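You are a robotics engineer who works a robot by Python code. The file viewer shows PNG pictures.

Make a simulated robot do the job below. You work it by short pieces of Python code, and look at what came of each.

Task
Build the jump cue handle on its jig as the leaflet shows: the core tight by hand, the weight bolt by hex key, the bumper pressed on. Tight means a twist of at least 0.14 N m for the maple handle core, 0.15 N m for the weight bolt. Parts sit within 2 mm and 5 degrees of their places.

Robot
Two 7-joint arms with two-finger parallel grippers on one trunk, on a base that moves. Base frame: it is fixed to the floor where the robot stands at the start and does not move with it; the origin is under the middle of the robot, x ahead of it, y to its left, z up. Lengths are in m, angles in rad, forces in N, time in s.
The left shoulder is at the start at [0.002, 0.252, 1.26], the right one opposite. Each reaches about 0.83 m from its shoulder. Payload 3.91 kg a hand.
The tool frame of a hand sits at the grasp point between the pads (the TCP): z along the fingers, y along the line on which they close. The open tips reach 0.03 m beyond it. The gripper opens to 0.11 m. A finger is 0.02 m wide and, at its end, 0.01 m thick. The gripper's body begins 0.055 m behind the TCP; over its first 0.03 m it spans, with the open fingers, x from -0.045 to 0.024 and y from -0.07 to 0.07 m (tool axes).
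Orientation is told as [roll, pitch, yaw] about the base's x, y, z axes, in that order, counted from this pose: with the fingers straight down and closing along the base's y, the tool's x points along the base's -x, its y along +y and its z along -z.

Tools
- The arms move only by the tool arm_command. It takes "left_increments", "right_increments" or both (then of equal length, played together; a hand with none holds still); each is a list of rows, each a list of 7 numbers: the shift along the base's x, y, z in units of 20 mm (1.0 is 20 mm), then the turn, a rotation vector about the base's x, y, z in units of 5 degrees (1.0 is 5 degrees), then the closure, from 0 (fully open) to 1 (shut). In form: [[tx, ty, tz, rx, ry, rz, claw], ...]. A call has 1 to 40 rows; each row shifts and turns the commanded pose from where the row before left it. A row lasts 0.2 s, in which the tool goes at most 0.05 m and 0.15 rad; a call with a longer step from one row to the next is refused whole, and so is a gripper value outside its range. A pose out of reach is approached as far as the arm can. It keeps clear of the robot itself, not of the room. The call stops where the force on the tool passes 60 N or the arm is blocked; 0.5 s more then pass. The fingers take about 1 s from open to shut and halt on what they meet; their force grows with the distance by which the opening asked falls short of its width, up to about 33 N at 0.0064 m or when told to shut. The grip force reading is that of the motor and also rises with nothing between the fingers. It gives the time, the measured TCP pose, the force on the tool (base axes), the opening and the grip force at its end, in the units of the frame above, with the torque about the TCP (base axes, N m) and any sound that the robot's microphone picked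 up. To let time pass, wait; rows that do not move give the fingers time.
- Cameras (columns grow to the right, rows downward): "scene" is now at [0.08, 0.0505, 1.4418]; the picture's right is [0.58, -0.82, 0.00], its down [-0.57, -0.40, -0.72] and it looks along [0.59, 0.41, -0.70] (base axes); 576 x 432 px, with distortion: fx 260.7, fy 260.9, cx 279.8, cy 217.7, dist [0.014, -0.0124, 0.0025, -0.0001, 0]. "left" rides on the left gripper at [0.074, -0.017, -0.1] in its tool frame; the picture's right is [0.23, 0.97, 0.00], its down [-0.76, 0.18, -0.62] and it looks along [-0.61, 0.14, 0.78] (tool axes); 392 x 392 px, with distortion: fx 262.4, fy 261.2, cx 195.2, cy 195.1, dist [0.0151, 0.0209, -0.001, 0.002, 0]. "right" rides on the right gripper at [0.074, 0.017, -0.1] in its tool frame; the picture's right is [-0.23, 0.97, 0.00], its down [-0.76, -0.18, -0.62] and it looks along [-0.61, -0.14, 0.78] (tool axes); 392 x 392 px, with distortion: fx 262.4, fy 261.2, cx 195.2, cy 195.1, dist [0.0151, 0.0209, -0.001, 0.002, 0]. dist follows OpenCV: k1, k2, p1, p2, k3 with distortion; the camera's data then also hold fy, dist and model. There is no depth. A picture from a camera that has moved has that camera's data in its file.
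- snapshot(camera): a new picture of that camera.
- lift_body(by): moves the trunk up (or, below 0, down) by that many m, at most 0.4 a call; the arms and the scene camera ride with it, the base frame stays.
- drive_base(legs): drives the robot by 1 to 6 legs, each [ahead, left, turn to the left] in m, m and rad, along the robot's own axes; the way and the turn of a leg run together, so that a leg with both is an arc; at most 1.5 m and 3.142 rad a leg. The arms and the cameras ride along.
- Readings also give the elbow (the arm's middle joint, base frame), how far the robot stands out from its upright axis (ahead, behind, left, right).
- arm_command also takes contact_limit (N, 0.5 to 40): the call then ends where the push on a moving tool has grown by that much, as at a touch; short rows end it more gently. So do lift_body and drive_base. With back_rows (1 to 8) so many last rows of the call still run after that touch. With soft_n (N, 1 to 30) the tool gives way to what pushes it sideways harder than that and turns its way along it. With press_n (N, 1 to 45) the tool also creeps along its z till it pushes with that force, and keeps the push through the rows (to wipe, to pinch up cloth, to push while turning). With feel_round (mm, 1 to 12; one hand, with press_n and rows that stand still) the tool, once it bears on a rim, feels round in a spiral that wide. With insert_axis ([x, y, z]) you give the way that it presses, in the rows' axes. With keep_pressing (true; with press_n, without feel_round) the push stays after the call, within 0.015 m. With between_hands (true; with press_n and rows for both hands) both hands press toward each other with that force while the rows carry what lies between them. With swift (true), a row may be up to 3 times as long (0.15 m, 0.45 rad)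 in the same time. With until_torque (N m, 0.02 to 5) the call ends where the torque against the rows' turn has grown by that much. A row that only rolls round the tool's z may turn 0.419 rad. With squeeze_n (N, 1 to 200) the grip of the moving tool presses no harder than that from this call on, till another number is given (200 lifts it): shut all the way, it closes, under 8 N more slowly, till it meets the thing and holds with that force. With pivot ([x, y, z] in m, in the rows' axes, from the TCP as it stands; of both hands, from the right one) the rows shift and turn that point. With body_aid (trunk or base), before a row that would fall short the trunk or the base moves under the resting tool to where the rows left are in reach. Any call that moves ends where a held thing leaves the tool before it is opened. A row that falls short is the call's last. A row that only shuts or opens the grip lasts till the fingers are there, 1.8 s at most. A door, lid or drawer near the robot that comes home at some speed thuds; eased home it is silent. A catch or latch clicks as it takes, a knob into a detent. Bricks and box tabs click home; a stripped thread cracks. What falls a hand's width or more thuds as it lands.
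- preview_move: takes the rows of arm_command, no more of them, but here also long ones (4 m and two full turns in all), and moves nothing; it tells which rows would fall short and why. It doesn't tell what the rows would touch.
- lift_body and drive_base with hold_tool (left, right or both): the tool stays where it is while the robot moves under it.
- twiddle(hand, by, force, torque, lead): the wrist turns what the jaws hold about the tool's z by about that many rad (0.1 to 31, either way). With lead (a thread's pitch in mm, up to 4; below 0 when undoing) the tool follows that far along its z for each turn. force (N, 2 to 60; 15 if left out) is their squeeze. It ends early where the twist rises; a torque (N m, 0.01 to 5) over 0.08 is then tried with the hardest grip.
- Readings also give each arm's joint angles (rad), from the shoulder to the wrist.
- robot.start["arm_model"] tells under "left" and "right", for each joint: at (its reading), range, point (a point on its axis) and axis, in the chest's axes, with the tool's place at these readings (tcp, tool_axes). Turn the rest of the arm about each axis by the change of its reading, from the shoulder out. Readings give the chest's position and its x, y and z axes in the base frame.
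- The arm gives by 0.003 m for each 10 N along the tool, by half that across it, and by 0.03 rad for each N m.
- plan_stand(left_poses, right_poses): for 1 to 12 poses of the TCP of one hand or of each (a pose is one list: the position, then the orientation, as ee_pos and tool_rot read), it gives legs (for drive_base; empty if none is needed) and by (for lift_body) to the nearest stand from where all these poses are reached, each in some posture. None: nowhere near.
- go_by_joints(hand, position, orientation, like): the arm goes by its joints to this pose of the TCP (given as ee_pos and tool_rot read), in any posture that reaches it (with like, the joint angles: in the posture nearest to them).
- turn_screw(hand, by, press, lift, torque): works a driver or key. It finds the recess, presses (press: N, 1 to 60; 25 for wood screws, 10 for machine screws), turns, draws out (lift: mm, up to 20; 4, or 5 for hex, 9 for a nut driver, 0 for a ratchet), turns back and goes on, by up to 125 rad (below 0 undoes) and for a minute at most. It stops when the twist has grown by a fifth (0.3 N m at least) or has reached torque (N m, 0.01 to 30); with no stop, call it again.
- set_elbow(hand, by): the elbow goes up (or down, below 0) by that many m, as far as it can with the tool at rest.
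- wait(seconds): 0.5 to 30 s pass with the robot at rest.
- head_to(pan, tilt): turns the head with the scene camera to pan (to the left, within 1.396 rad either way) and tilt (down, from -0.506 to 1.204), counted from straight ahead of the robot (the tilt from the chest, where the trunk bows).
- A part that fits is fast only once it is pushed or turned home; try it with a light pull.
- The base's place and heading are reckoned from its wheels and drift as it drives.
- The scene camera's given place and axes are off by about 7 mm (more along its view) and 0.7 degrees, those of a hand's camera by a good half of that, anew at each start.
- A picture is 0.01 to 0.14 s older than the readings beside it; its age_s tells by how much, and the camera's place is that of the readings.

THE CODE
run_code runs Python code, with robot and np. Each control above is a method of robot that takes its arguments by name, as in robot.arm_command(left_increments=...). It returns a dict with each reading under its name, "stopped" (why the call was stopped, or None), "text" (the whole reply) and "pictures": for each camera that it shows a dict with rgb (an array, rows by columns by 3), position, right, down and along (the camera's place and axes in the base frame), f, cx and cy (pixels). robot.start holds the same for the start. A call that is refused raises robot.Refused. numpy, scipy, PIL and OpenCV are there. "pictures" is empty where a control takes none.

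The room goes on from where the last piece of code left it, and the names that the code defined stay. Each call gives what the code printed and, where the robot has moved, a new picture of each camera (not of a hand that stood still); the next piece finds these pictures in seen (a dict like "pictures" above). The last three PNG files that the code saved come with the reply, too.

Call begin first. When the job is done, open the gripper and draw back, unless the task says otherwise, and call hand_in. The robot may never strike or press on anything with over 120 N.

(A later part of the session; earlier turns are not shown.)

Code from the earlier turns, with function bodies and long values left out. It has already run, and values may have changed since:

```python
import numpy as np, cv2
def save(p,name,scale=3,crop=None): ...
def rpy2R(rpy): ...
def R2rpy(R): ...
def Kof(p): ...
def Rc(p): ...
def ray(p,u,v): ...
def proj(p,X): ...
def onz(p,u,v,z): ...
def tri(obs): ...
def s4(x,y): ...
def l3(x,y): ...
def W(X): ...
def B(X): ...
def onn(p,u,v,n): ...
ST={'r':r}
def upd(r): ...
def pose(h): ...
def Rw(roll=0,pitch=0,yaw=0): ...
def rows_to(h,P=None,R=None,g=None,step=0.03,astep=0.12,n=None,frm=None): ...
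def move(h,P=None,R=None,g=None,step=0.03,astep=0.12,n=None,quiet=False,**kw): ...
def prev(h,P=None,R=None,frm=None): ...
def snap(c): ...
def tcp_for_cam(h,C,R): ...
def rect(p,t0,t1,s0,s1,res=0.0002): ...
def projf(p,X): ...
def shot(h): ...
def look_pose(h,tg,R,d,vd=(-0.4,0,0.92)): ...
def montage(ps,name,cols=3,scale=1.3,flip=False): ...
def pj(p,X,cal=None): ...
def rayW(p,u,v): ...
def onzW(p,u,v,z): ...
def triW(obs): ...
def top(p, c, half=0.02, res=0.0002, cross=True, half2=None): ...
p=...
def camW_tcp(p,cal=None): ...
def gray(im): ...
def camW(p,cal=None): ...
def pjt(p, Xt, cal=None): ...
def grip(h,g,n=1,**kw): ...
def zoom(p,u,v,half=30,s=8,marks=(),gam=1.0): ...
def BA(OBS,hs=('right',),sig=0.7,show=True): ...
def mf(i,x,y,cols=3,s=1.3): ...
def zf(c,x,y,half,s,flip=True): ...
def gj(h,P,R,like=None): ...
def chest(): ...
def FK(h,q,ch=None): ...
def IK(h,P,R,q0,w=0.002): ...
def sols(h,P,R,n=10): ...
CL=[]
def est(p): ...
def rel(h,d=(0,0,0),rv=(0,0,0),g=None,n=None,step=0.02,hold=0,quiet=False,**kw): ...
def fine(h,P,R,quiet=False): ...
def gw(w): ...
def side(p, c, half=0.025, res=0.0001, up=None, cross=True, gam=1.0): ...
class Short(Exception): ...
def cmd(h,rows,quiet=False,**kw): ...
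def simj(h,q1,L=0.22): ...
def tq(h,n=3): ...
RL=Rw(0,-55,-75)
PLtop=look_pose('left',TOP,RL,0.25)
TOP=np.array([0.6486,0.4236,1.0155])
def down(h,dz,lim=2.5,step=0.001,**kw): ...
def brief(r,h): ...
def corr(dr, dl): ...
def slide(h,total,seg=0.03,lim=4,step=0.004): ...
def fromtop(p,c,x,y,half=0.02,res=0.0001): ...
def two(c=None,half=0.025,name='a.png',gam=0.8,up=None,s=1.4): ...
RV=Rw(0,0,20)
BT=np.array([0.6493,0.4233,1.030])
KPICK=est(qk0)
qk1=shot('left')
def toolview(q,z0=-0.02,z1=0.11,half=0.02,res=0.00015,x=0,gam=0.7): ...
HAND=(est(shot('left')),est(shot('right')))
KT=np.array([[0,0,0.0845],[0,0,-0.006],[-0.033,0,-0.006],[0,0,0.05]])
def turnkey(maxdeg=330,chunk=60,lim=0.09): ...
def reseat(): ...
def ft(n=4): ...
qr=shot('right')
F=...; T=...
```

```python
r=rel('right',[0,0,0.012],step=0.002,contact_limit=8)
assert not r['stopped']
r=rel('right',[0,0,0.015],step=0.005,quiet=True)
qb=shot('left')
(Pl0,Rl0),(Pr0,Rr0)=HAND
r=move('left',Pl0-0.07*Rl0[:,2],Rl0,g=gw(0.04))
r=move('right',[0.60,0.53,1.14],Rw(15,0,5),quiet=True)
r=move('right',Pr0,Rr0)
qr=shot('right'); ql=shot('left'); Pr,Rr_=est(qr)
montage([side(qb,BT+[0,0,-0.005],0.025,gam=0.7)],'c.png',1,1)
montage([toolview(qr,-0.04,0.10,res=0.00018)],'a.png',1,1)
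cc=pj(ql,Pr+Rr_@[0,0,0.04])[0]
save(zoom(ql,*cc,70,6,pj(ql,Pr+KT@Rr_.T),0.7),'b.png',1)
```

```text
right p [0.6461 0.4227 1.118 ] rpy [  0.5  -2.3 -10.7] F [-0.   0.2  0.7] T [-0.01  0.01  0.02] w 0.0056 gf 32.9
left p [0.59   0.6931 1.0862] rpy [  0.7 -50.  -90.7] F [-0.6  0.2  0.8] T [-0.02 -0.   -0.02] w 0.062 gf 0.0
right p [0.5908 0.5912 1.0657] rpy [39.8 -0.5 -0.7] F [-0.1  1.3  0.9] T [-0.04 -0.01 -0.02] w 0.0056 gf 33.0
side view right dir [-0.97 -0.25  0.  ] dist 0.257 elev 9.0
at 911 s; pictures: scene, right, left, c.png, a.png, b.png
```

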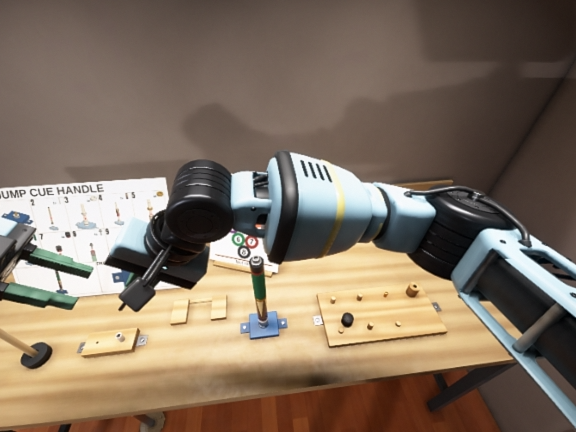

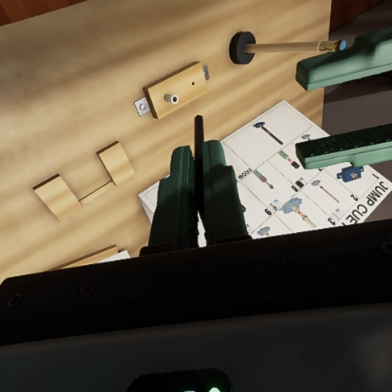

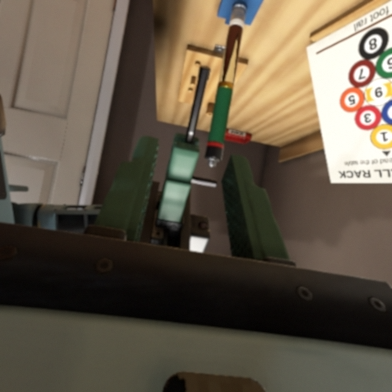

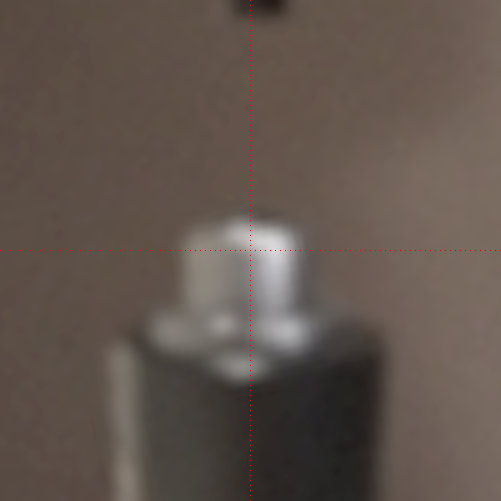

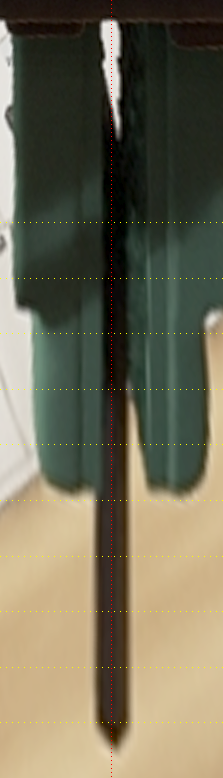

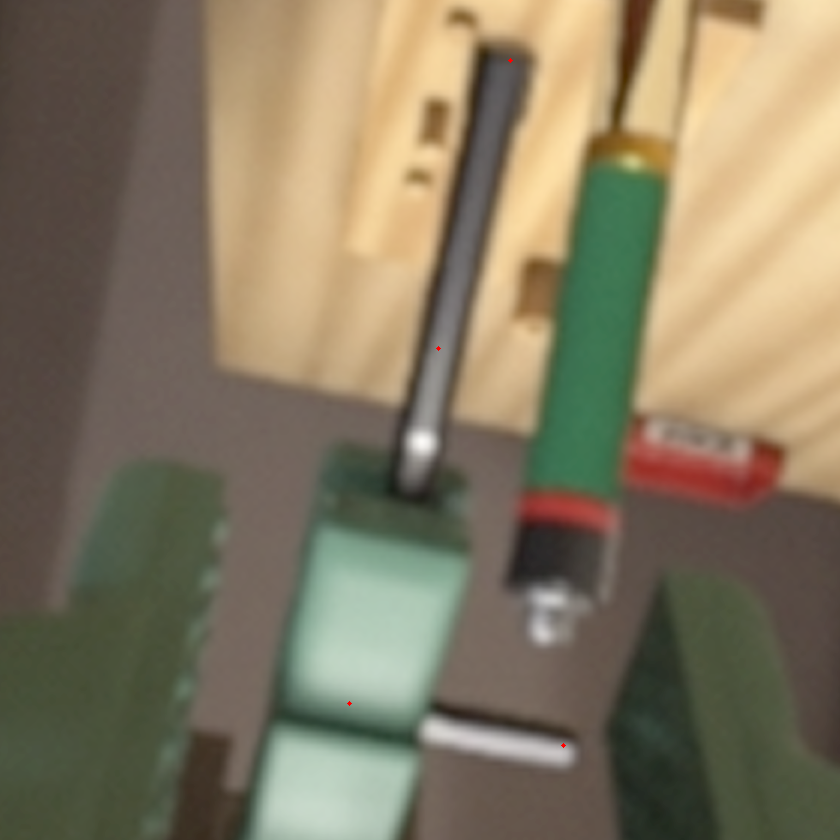

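```python
r=move('left',Pl0-0.025*Rl0[:,2],Rl0,g=gw(0.025),step=0.01,quiet=True)
r=fine('left',Pl0+(Pr-Pr0),Rl0)
ql=shot('left'); Pl,Rl=est(ql); print('key in left tool',(Pr+np.array([[0,0,0.05]])@Rr_.T-Pl)@Rl)
rel('left',g=gw(0.012),hold=3,quiet=True)
grip('left',1,squeeze_n=8)
r=grip('left',1,n=2,squeeze_n=20); brief(r,'right')
assert 0.004<r['left_width']<0.008
grip('right',gw(0.03))
rel('right',-0.065*Rr_[:,2],step=0.01,contact_limit=4)
ql=shot('left'); qr=shot('right')
montage([qk1,ql,qr],'a.png',3,1.3,flip=True)
```

```text
left p [0.5913 0.6392 1.0405] rpy [  0.5 -49.4 -90. ] F [0.6 0.3 0.4] T [-0.02  0.02  0.01] w 0.0254 gf 0.1
key in left tool [[0.0006 0.0001 0.0211]]
left p [0.5913 0.6392 1.0404] rpy [  0.3 -49.6 -89.8] F [1.  0.4 0.5] T [0.02 0.07 0.07] w 0.0066 gf 6.1
left p [0.5918 0.6394 1.0404] rpy [  0.1 -49.4 -89.7] F [ 1.  -0.5 -0.4] T [-0.    0.19  0.17] w 0.0061 gf 20.4
right p [0.5912 0.5912 1.0656] rpy [39.6 -0.6 -0.5] F [-1.   0.1 -0.2] T [-0.01 -0.18 -0.15] w 0.0056 gf 33.3
right p [0.5912 0.5912 1.0656] rpy [39.6 -0.6 -0.6] F [ 0.4  0.3 -0.8] T [ 0.02  0.03 -0.01] w 0.0303 gf 0.0
right p [0.5902 0.5514 1.1127] rpy [39.6 -0.7 -0.6] F [-0.1  0.4 -0.3] T [-0.02 -0.    0.  ] w 0.0303 gf 0.0
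at 920 s; pictures: scene, right, left, a.png
```

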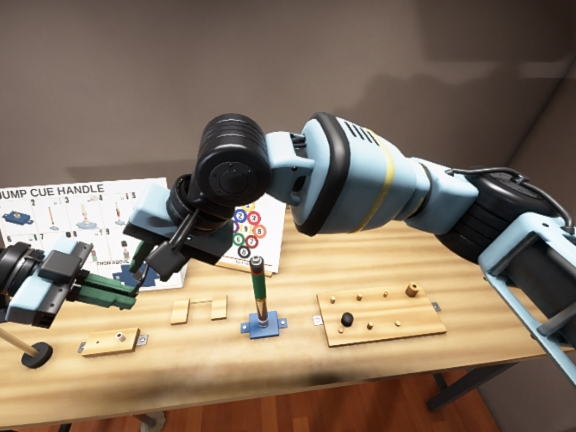

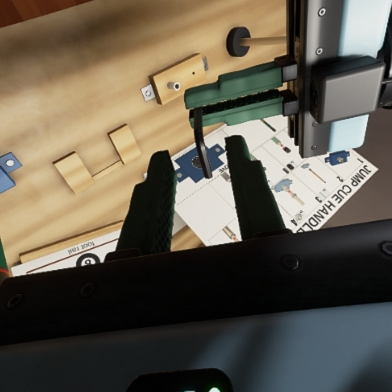

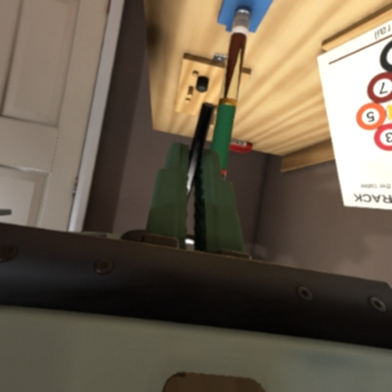

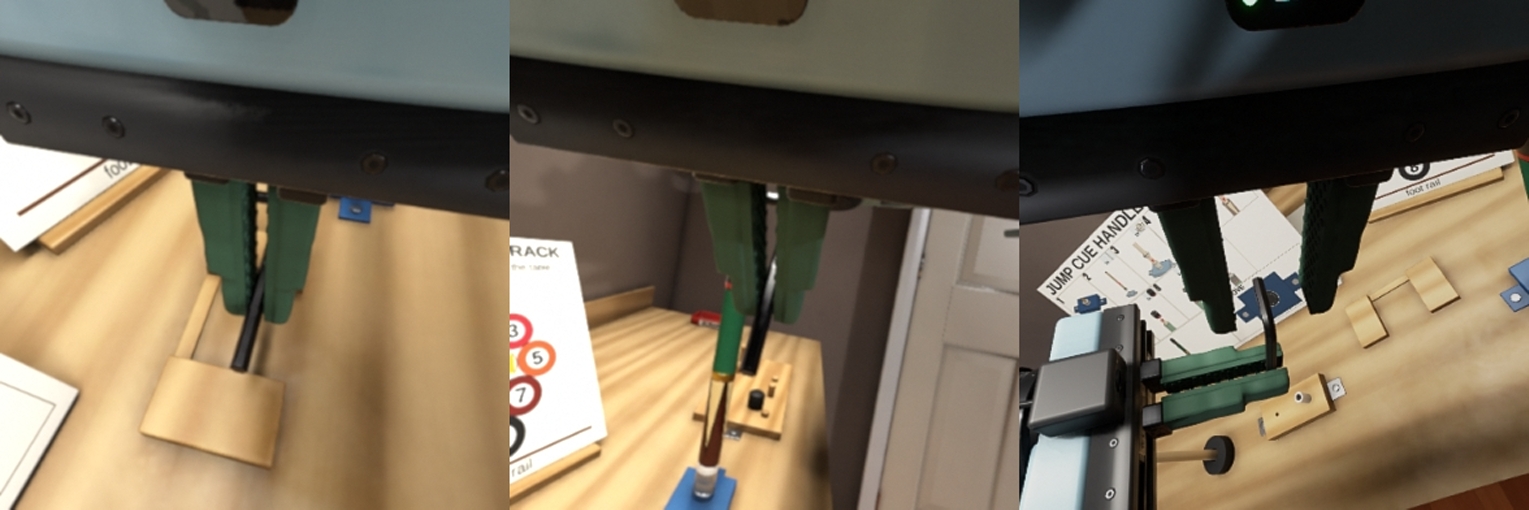

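```python
r=move('right',[0.60,0.44,1.14],Rw(20,0,0),quiet=True)
r=move('right',[0.62,0.33,1.10],Rw(0,0,0),quiet=True)
Pk,Rk=KPICK
r=move('left',[0.65,0.62,0.95],Rw(0,-15,-90),quiet=True)
r=move('left',Pk+[0,0,0.04],Rk,quiet=True)
r=fine('left',Pk+[0,-0.001,0.007],Rk)
r=down('left',0.011,lim=2.5); brief(r,'left')
qa=shot('left')
grip('left',gw(0.018))
rel('left',[0,0,0.05],step=0.008,quiet=True)
grip('left',0,quiet=True)
qb=shot('left')
montage([top(CL[0],[0.70,0.582,0.7755],0.04,0.00015,half2=0.07),top(qb,[0.70,0.582,0.7755],0.04,0.00015,half2=0.07)],'a.png',1,1)
```

```text
left p [0.6923 0.5922 0.8012] rpy [  0.2   0.5 -89.1] F [-0.8 -0.4 -0.1] T [ 0.   -0.02  0.04] w 0.006 gf 20.3
left p [0.6926 0.5928 0.7959] rpy [  0.2   0.5 -89.1] F [0.  0.6 0.6] T [-0.    0.02  0.  ] w 0.006 gf 19.4
    stopped in row 7 (left hand): the force on the tool changed by as much as was asked
left p [0.6926 0.5928 0.7959] rpy [  0.2   0.5 -89.1] F [0.  0.6 0.6] T [-0.    0.02  0.  ] w 0.006 gf 19.4
    stopped in row 7 (left hand): the force on the tool changed by as much as was asked
left p [0.6927 0.5929 0.7959] rpy [  0.2   0.5 -89.1] F [ 0.9 -0.2 -0.3] T [ 0.02 -0.02  0.02] w 0.0179 gf 0.0
at 933 s; pictures: scene, right, left, a.png
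```

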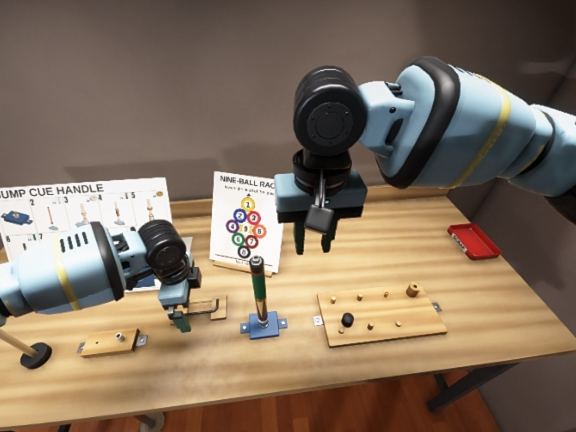

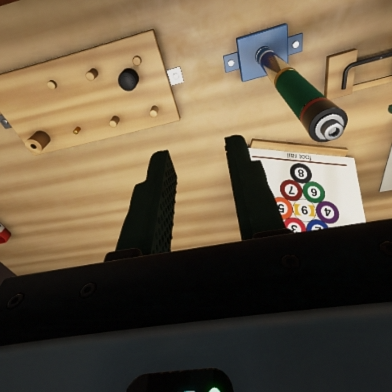

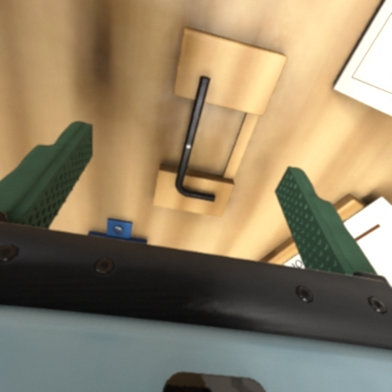

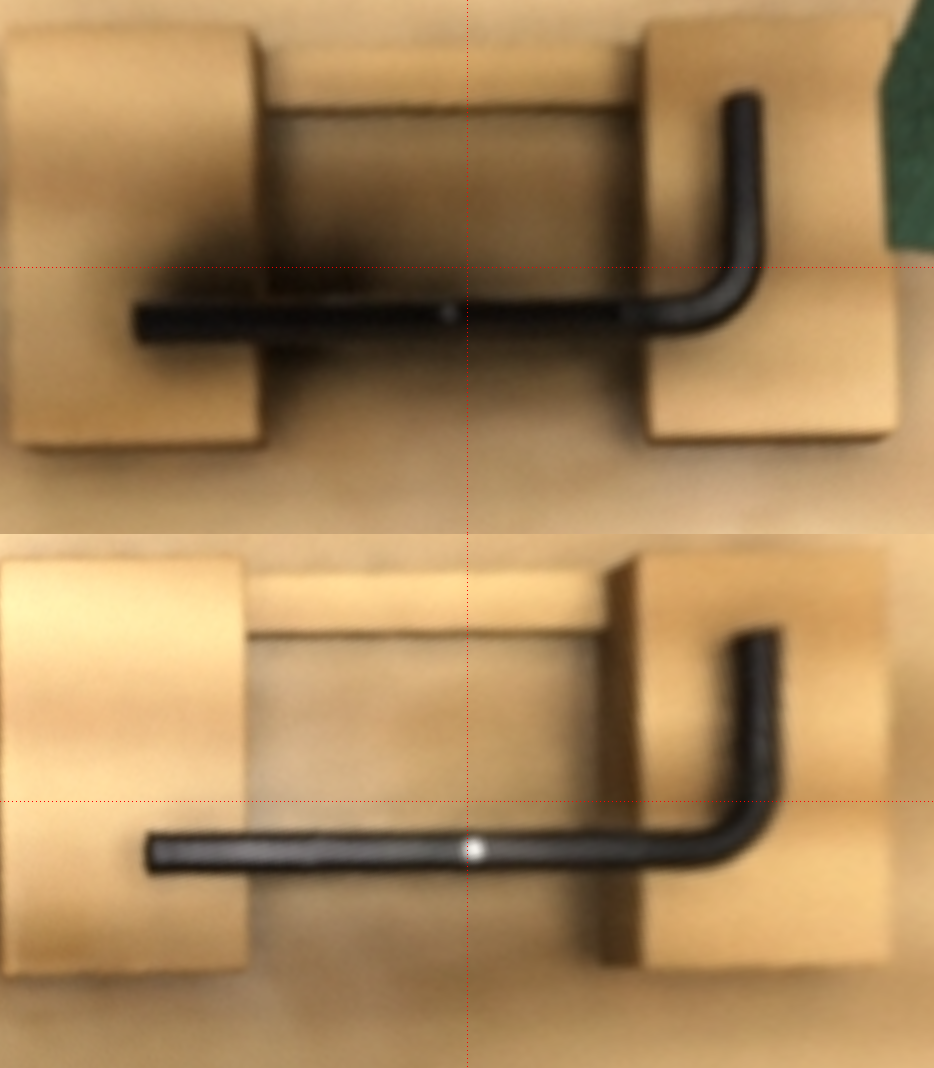

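```python
r=move('left',[0.65,0.60,0.98],Rw(0,-25,-85),quiet=True)
r=move('left',PLtop,RL,quiet=True)
Bu=np.array([0.630,0.222,0.797])
r=move('right',[0.62,0.28,0.95],Rw(0,-10,0),g=gw(0.06),quiet=True)
UV=[]
for R,d in [(Rw(0,-50,10),0.18),(Rw(0,-5,45),0.18),(Rw(0,0,-40),0.18)]:
    P=look_pose('right',Bu,R,d,vd=(-0.42,-0.07,0.9)); r=move('right',P,R,quiet=True); print(P,r['right_joint angles']); UV.append(shot('right'))
montage([side(UV[0],Bu-[0,0,0.005],0.025,gam=0.55)]+[(255*(top(p,Bu,0.025,0.0001)/255.)**0.55).astype(np.uint8) for p in UV[1:]],'a.png',3,1)
```

```text
[0.5822 0.2092 0.8358] [1.314, 0.97, -1.939, 2.276, -0.213, -1.185, 1.728]
[0.6278 0.2137 0.8593] [1.904, 0.744, -2.107, 1.927, 1.344, -0.998, 0.456]
[0.6257 0.2199 0.8597] [1.81, 0.717, -1.974, 1.881, 1.363, -1.164, 1.92]
side view right dir [ 0.1 -1.   0. ] dist 0.185 elev 16.0
at 944 s; pictures: scene, right, left, a.png
```

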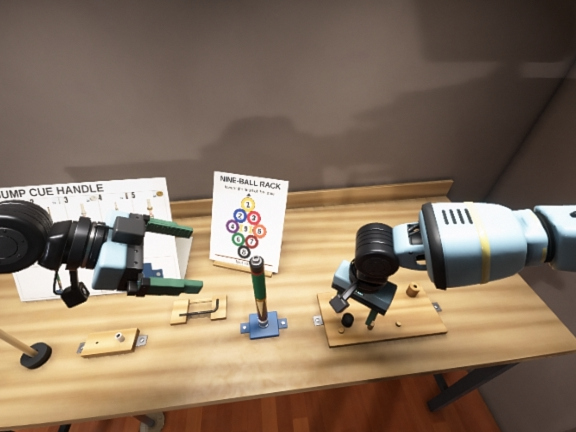

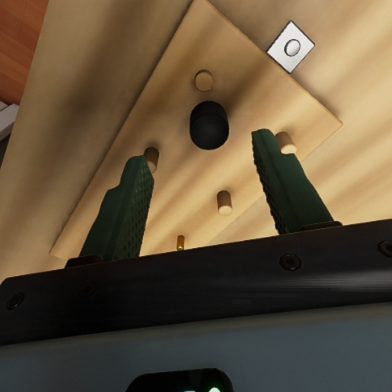

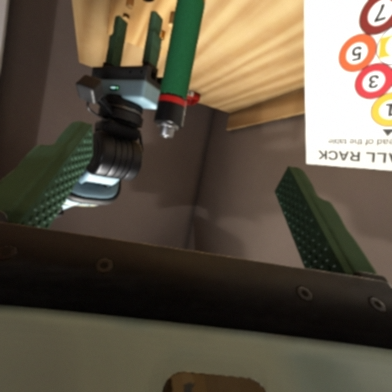

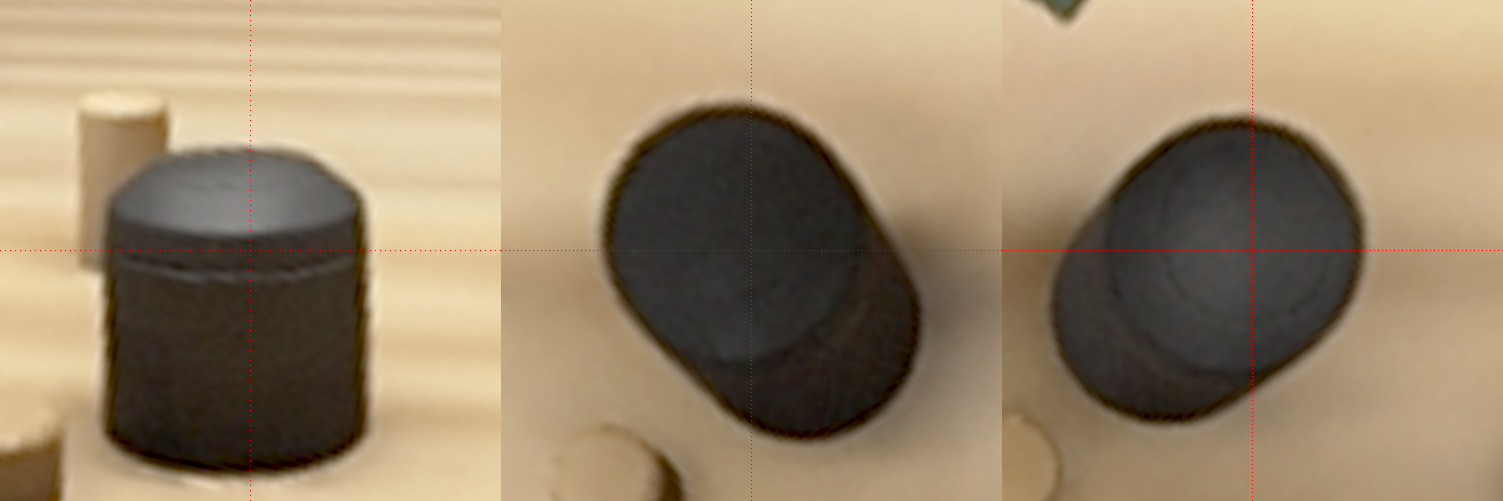

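```python
Bu=np.array([0.631,0.2235,0.796]); Rg=Rw(0,0,-40)
grip('right',gw(0.038),quiet=True)
r=fine('right',[Bu[0],Bu[1],0.838],Rg)
q=shot('right'); print(est(q)[0])
save((255*(top(q,Bu,0.03,0.0001)/255.)**0.55).astype(np.uint8),'a.png',1)
```

```text
right p [0.6306 0.2237 0.8382] rpy [ -0.1  -0.1 -39.6] F [-0.4  0.7  0.9] T [0.01 0.02 0.04] w 0.0378 gf 0.0
[0.6304 0.2236 0.8381]
at 945 s; pictures: scene, right, a.png
```

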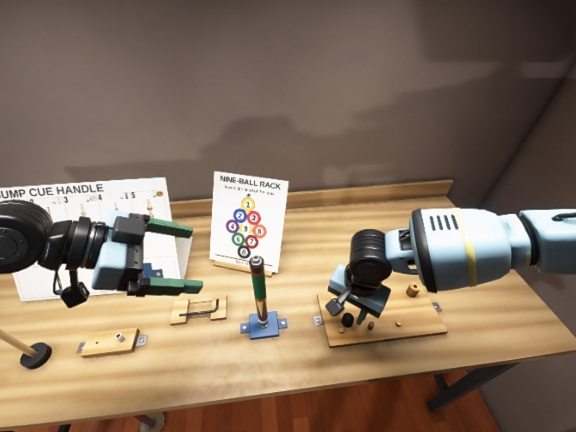

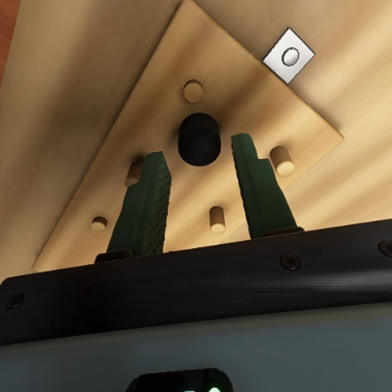

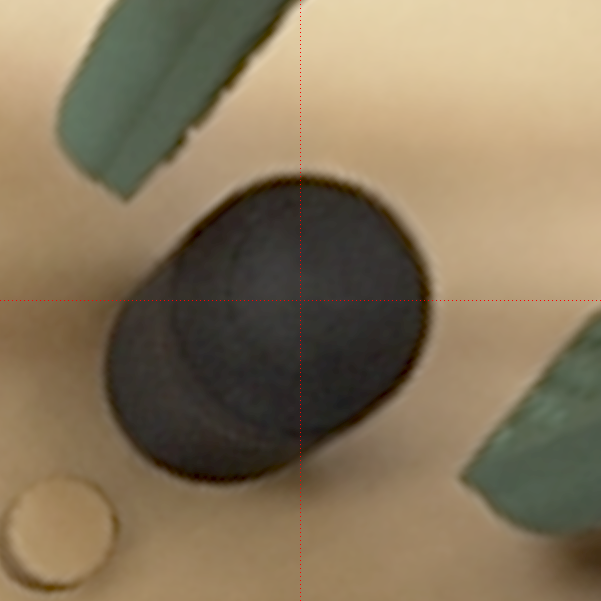

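```python
rel('right',[0.0002,-0.0003,-0.028],step=0.004,hold=2,contact_limit=4)
grip('right',1,squeeze_n=8)
r=grip('right',1,n=2,squeeze_n=200)
q0=shot('right'); g0=est(q0)[0]; print(g0,np.degrees(R2rpy(est(q0)[1]))); hb=g0[2]-0.7745
r=rel('right',[0,0,0.07],step=0.01)
r=move('right',[0.64,0.32,1.0],Rw(0,0,0),quiet=True)
r=move('right',[0.645,0.35,1.09],RV,quiet=True)
BT2=np.array([0.6488,0.4235,1.0268])
r=move('right',BT2+[0,0,hb+0.018],RV,quiet=True)
r=fine('right',BT2+[0,0,hb+0.004],RV); print(r['right_joint angles'])
qr,ql=two(BT2+[0,0,-0.005],up=0.035,gam=0.55)
```

```text
right p [0.6306 0.2216 0.8108] rpy [ -0.2  -0.2 -39.7] F [-0.2  0.2 -0.6] T [ 0.01  0.01 -0.04] w 0.0378 gf 0.1
right p [0.6305 0.2217 0.8108] rpy [ -0.2  -0.2 -39.7] F [-0.3 -0.1  0.9] T [-0.01  0.01  0.  ] w 0.0265 gf 9.3
right p [0.6305 0.2217 0.8108] rpy [ -0.2  -0.2 -39.7] F [-0.   0.2  0. ] T [0.03 0.03 0.03] w 0.0263 gf 32.7
[0.6318 0.2227 0.8106] [ -0.107   -0.1186 -39.6678]
right p [0.6305 0.2229 0.8815] rpy [ -0.1  -0.2 -39.7] F [-0.7  0.3  0.4] T [0.02 0.   0.02] w 0.0263 gf 33.0
right p [0.6468 0.4232 1.0677] rpy [ 0.  -0.3 20.1] F [-0.3 -0.1 -1.3] T [ 0.03 -0.    0.02] w 0.0263 gf 32.3
[2.112, 0.202, -1.702, 1.604, 1.782, -1.477, 1.026]
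est [0.6477 0.4242 1.0667] [ 0.07 -0.32 20.09]
side view right dir [ 0.14 -0.99  0.  ] dist 0.166 elev 62.0
side view right dir [-0.97 -0.25  0.  ] dist 0.253 elev 9.0
at 956 s; pictures: scene, right, a.png
```

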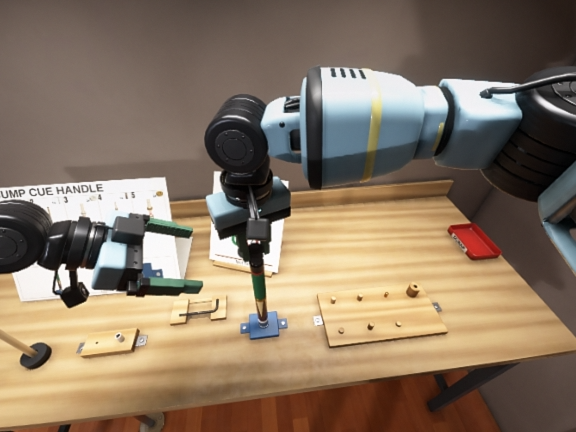

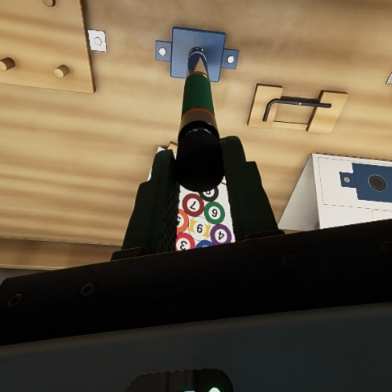

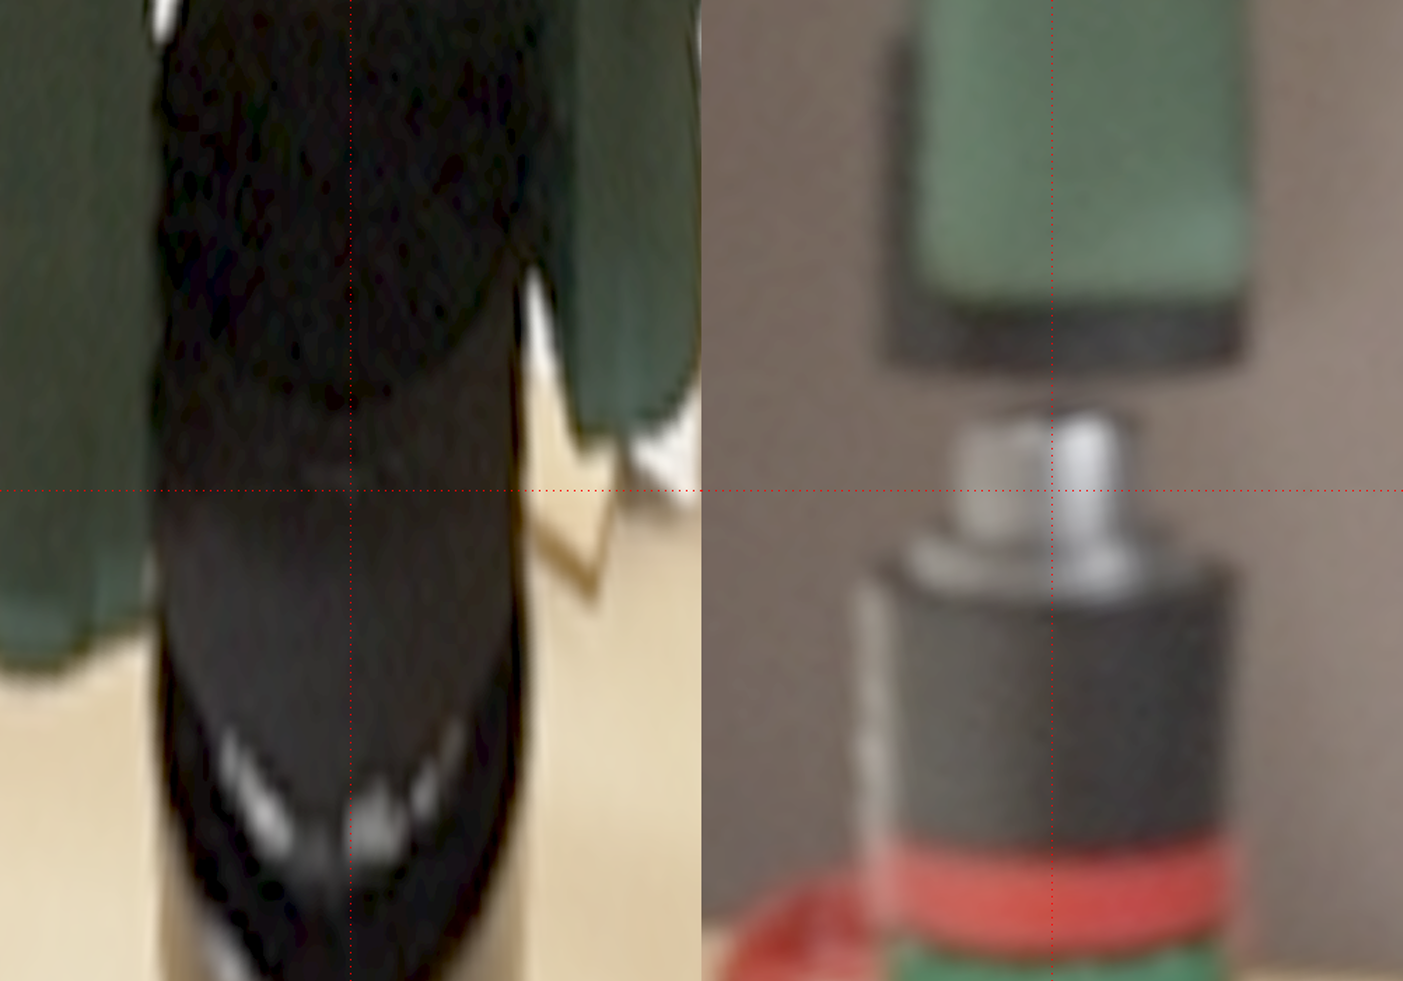

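```python
rel('right',corr(0.15,-1.2)+[0,0,-0.002],hold=3)
qr,ql=two(BT2+[0,0,-0.005],up=0.02,gam=0.55,name='b.png')
r=down('right',0.015,lim=3,step=0.0008)
r=upd(robot.wait(seconds=0.5)); brief(r,'right')
qr,ql=two(BT2+[0,0,-0.005],up=0.03,gam=0.55)
```

```text
corr [0.0012 0.    ]
right p [0.6486 0.4251 1.0646] rpy [ 0.  -0.3 20.1] F [-1.   0.2  0.3] T [-0.04 -0.01 -0.01] w 0.0263 gf 32.6
est [0.6488 0.4246 1.0651] [ 0.06 -0.34 20.11]
side view right dir [ 0.14 -0.99  0.  ] dist 0.164 elev 62.0
side view right dir [-0.97 -0.25  0.  ] dist 0.253 elev 9.0
right p [0.6491 0.4248 1.056 ] rpy [ 0.  -0.3 20.1] F [ 0.8 -0.3  0.4] T [-0.01  0.    0.02] w 0.0263 gf 31.9
    stopped in row 16 (right hand): the force on the tool changed by as much as was asked
right p [0.6492 0.4248 1.056 ] rpy [ 0.  -0.3 20.1] F [-0.1  0.4  0.3] T [ 0.02  0.02 -0.04] w 0.0263 gf 32.2
est [0.6491 0.4246 1.0561] [ 0.02 -0.34 20.1 ]
side view right dir [ 0.14 -0.99  0.  ] dist 0.156 elev 60.0
side view right dir [-0.97 -0.25  0.  ] dist 0.253 elev 9.0
at 961 s; pictures: scene, right, b.png, a.png
```

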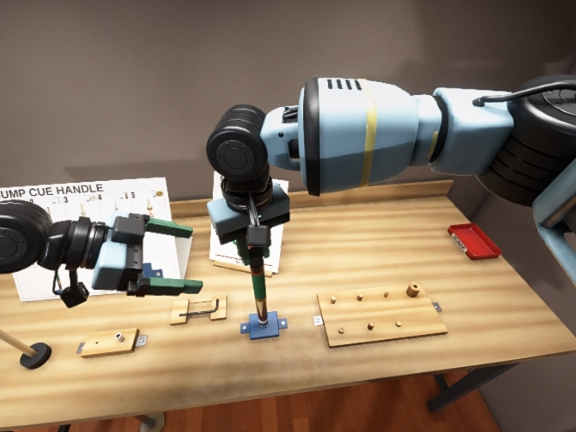

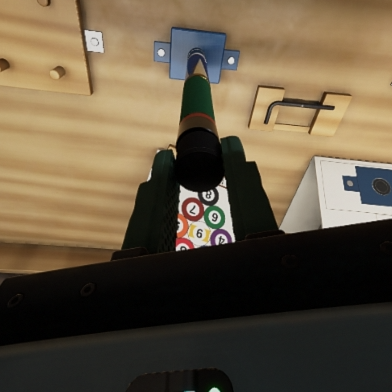

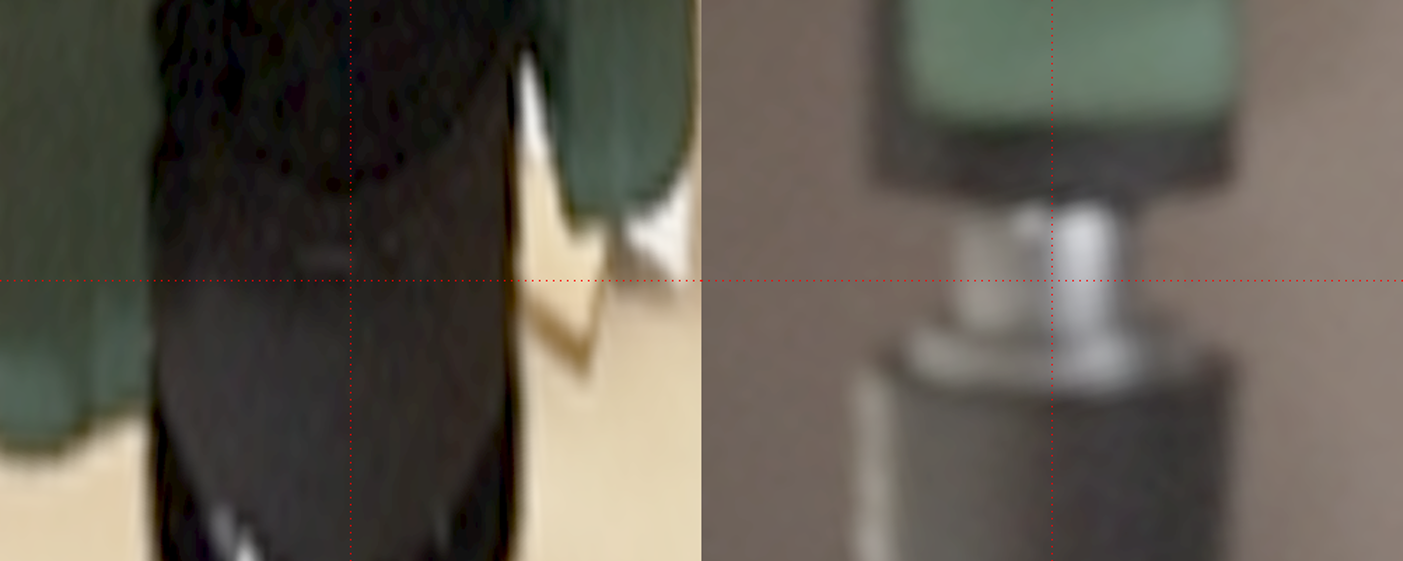

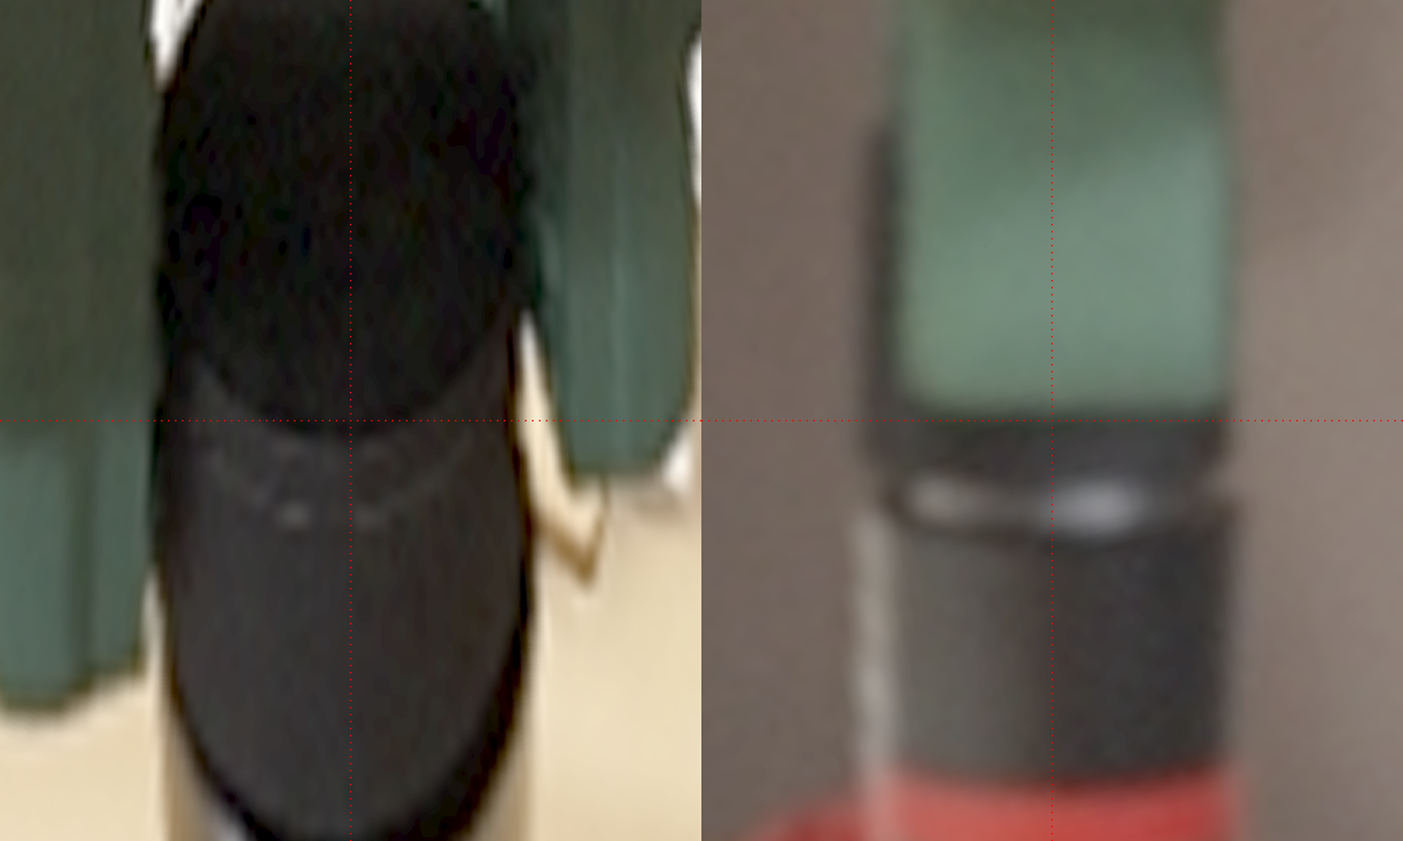

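```python
ims=[]
for f in (8,15,22):
    r=rel('right',n=10,press_n=f); 
    ql=shot('left'); ims.append(side(ql,BT2+[0,0,-0.005],0.02,up=0.03,gam=0.55))
    if any(w in r['text'] for w in ('click','sound','snap')): break
montage(ims,'a.png',3,1.2)
```

```text
right p [0.6491 0.4228 1.0515] rpy [-0.3 -0.2 20.2] F [0.6 0.2 6.8] T [-0.07  0.02  0.07] w 0.0263 gf 32.7
    heard: snap
side view right dir [-0.97 -0.25  0.  ] dist 0.253 elev 9.0
at 964 s; pictures: scene, a.png
```

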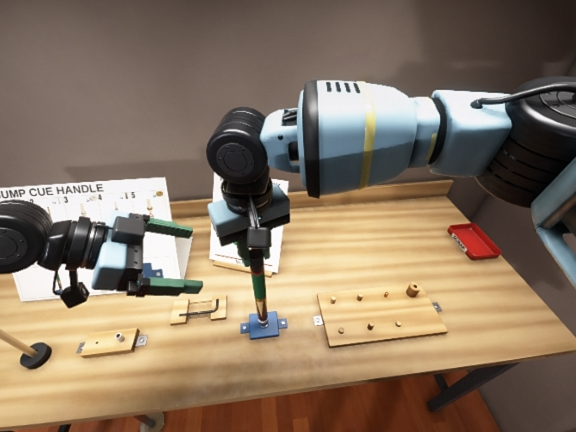

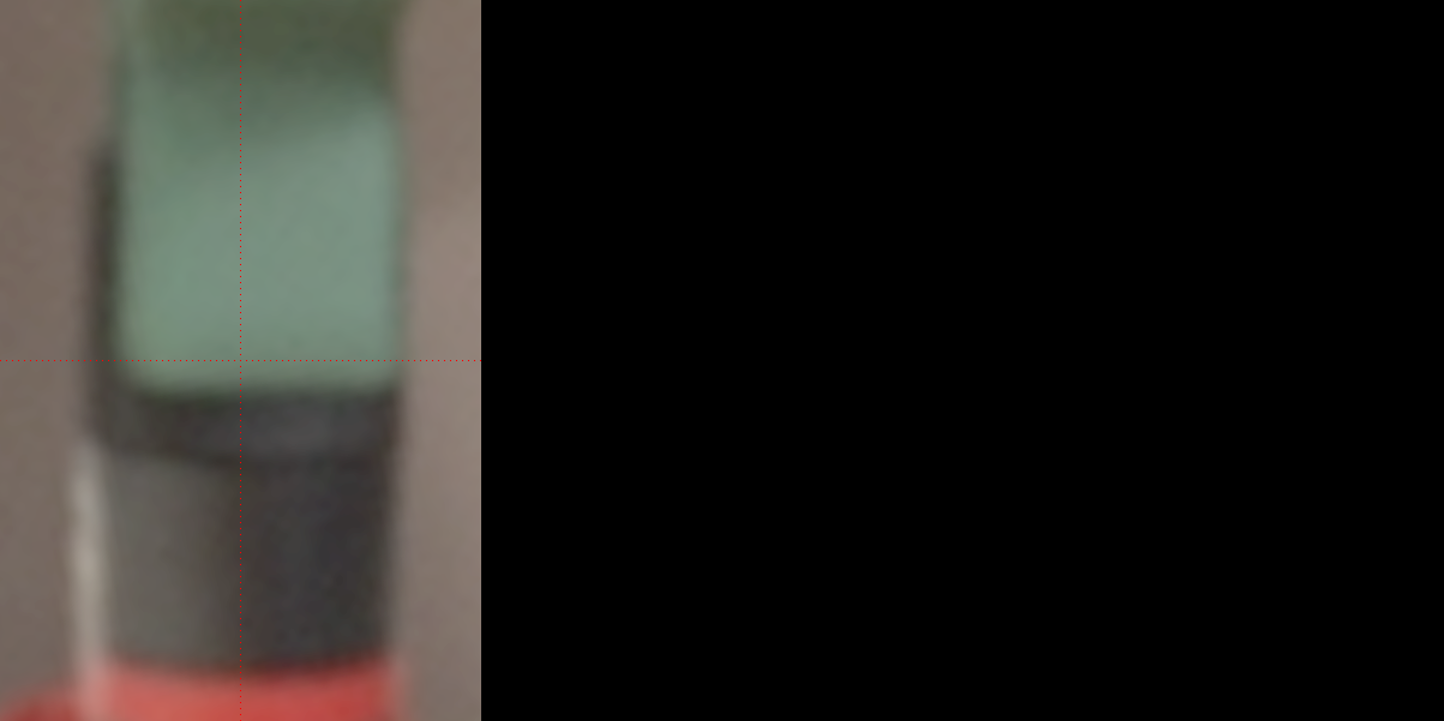

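```python
r=rel('right',n=8,press_n=14)
z=[]
for i in range(12):
    r=rel('right',[0,0,0.0006],hold=3,quiet=True); F=W(r['right_force']); z.append(round(F[2],1))
    if 'heard' in r['text']: brief(r,'right')
    if F[2]<-1.8: break
print(z); brief(r,'right')
qa=shot('left')
r=rel('right',n=8,press_n=8)
r=rel('right',[0,0,0.002],hold=2)
grip('right',gw(0.05))
rel('right',[0,0,0.06],step=0.012,contact_limit=4)
qb=shot('left')
montage([side(q,BT2+[0,0,-0.005],0.02,up=0.03,gam=0.55) for q in (qa,qb)],'a.png',2,1.3)
```

```text
right p [0.6492 0.4229 1.0515] rpy [-0.3 -0.3 20.1] F [-0.  -0.9 12.8] T [-0.14  0.01  0.03] w 0.0263 gf 32.9
[np.float64(10.6), np.float64(9.9), np.float64(10.4), np.float64(8.0), np.float64(5.9), np.float64(5.8), np.float64(4.1), np.float64(3.2), np.float64(3.0), np.float64(0.5), np.float64(-2.6)]
right p [0.6493 0.4229 1.0514] rpy [-0.1 -0.2 20.2] F [ 0.7 -0.7 -2.6] T [0.04 0.02 0.07] w 0.0255 gf 31.9
right p [0.6493 0.423  1.0513] rpy [-0.2 -0.3 20.1] F [-0.4 -2.6  7.2] T [-0.05  0.03  0.06] w 0.0255 gf 32.7
right p [0.6494 0.423  1.0513] rpy [-0.1 -0.3 20.1] F [ 0.3 -0.6  3. ] T [0.02 0.05 0.03] w 0.0255 gf 32.1
right p [0.6499 0.4225 1.0507] rpy [-0.1 -0.3 20.1] F [-0.1 -0.3  0.2] T [-0.01 -0.02 -0.04] w 0.0495 gf 0.0
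right p [0.6494 0.4233 1.1105] rpy [-0.1 -0.3 20.1] F [ 0.1 -0.4 -0.5] T [-0.04 -0.02 -0.02] w 0.0495 gf 0.0
side view right dir [-0.97 -0.25  0.  ] dist 0.253 elev 10.0
side view right dir [-0.97 -0.25  0.  ] dist 0.253 elev 9.0
at 981 s; pictures: scene, right, a.png
```

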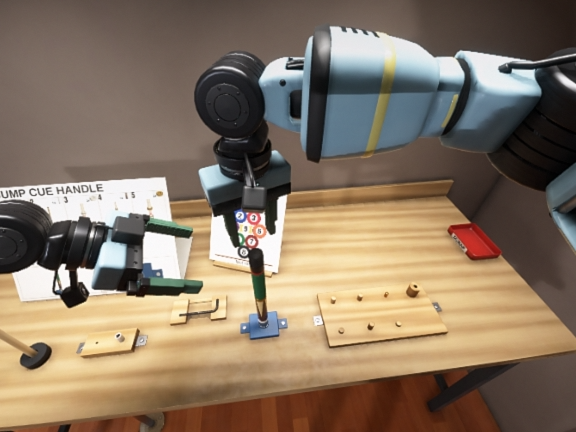

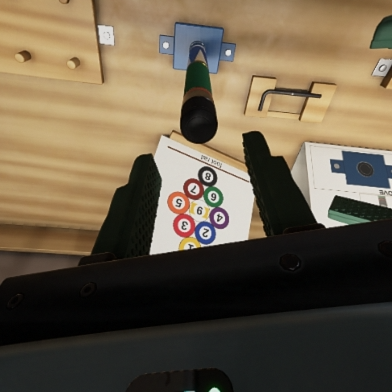

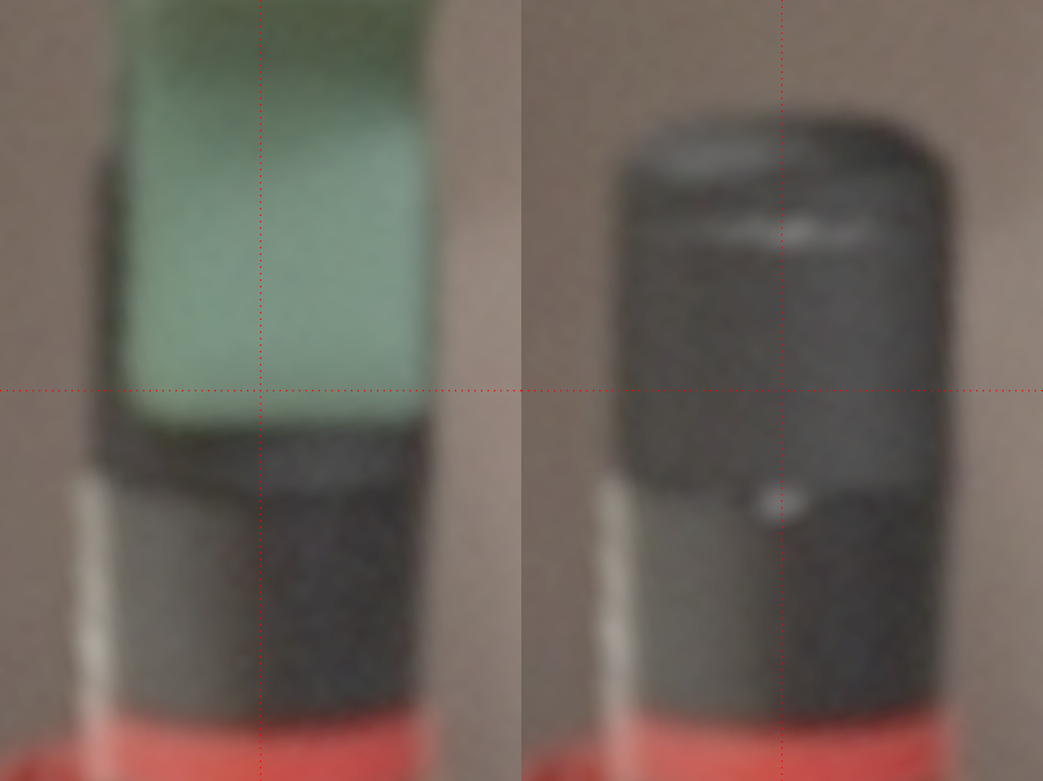

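```python
r=move('left',[0.55,0.68,1.05],Rw(0,-35,-50),g=0,quiet=True)
r=move('right',[0.60,0.32,1.10],Rw(0,-20,20),g=0,quiet=True)
ims=[]
for zc in (0.99,0.90,0.82):
    R=Rw(0,-50,30); P=look_pose('right',[TOP[0],TOP[1],zc],R,0.23,vd=(-0.42,-0.07,0.9))
    r=move('right',P,R,quiet=True); q=shot('right')
    ims.append(side(q,[TOP[0],TOP[1],zc],0.03,up=0.06,res=0.00014,gam=0.7,cross=False))
montage(ims,'a.png',3,1)
r=move('right',[0.54,0.24,0.95],Rw(0,-30,10))
print(r['right_width'],r['left_width'])
p=snap('scene'); save(p,'b.png',2.5)
```

```text
right p [0.5687 0.3684 1.05  ] rpy [  0.2 -45.6  28.3] F [0.  0.6 0.7] T [0.   0.01 0.01] w 0.1094 gf 0.0
    right hand out of reach, approached as far as the arm can: row 5 (row 5: joint 4 at its end (1 is at the shoulder); short by 0.012 m and 0.07 rad)
Traceback (most recent call last):
  File "code115", line 7, in <module>
    r=move('right',P,R,quiet=True); q=shot('right')
  File "code7", line 33, in move
    return cmd(h,rows_to(h,P,R,g,step,astep,n),quiet,**kw)
  File "code29", line 9, in cmd
    if 'out of reach' in r['text']: raise Short()
                                    ^^^^^^^^^^^^^
Short
at 986 s; pictures: scene, right, left
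```

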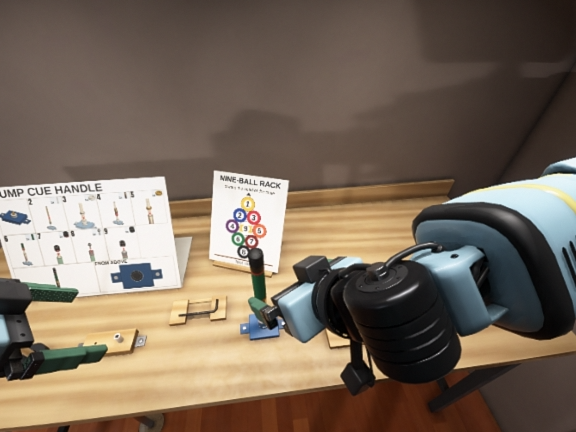

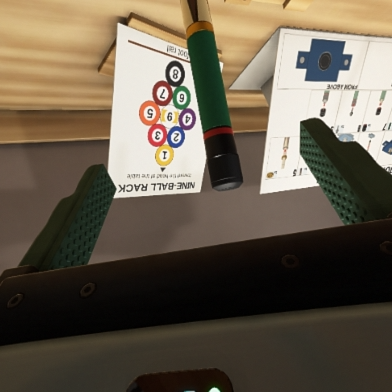

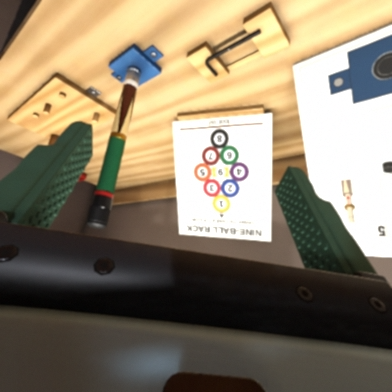

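```python
q=shot('right'); ims=[side(q,[TOP[0],TOP[1],1.0],0.03,up=0.06,res=0.00014,gam=0.7,cross=False)]
for zc in (0.90,0.815):
    R=Rw(0,-45,30); P=look_pose('right',[TOP[0],TOP[1],zc],R,0.22,vd=(-0.42,-0.07,0.9))
    r=move('right',P,R,quiet=True); q=shot('right')
    ims.append(side(q,[TOP[0],TOP[1],zc],0.03,up=0.06,res=0.00014,gam=0.7,cross=False))
montage(ims,'a.png',3,1)
r=move('right',[0.56,0.18,0.96],Rw(0,-15,10))
print(r['right_width'],r['left_width'])
p=snap('scene'); save(p,'b.png',2.5)
```

```text
side view right dir [ 0.46 -0.89  0.  ] dist 0.231 elev 17.0
side view right dir [ 0.44 -0.9   0.  ] dist 0.22 elev 19.0
side view right dir [ 0.43 -0.9   0.  ] dist 0.222 elev 20.0
right p [0.5586 0.178  0.9584] rpy [ -0.1 -14.7  10.1] F [-0.2 -0.2  0. ] T [-0.02 -0.05  0.02] w 0.1094 gf 0.1
0.1094 0.1096
at 992 s; pictures: scene, right, a.png, b.png
```

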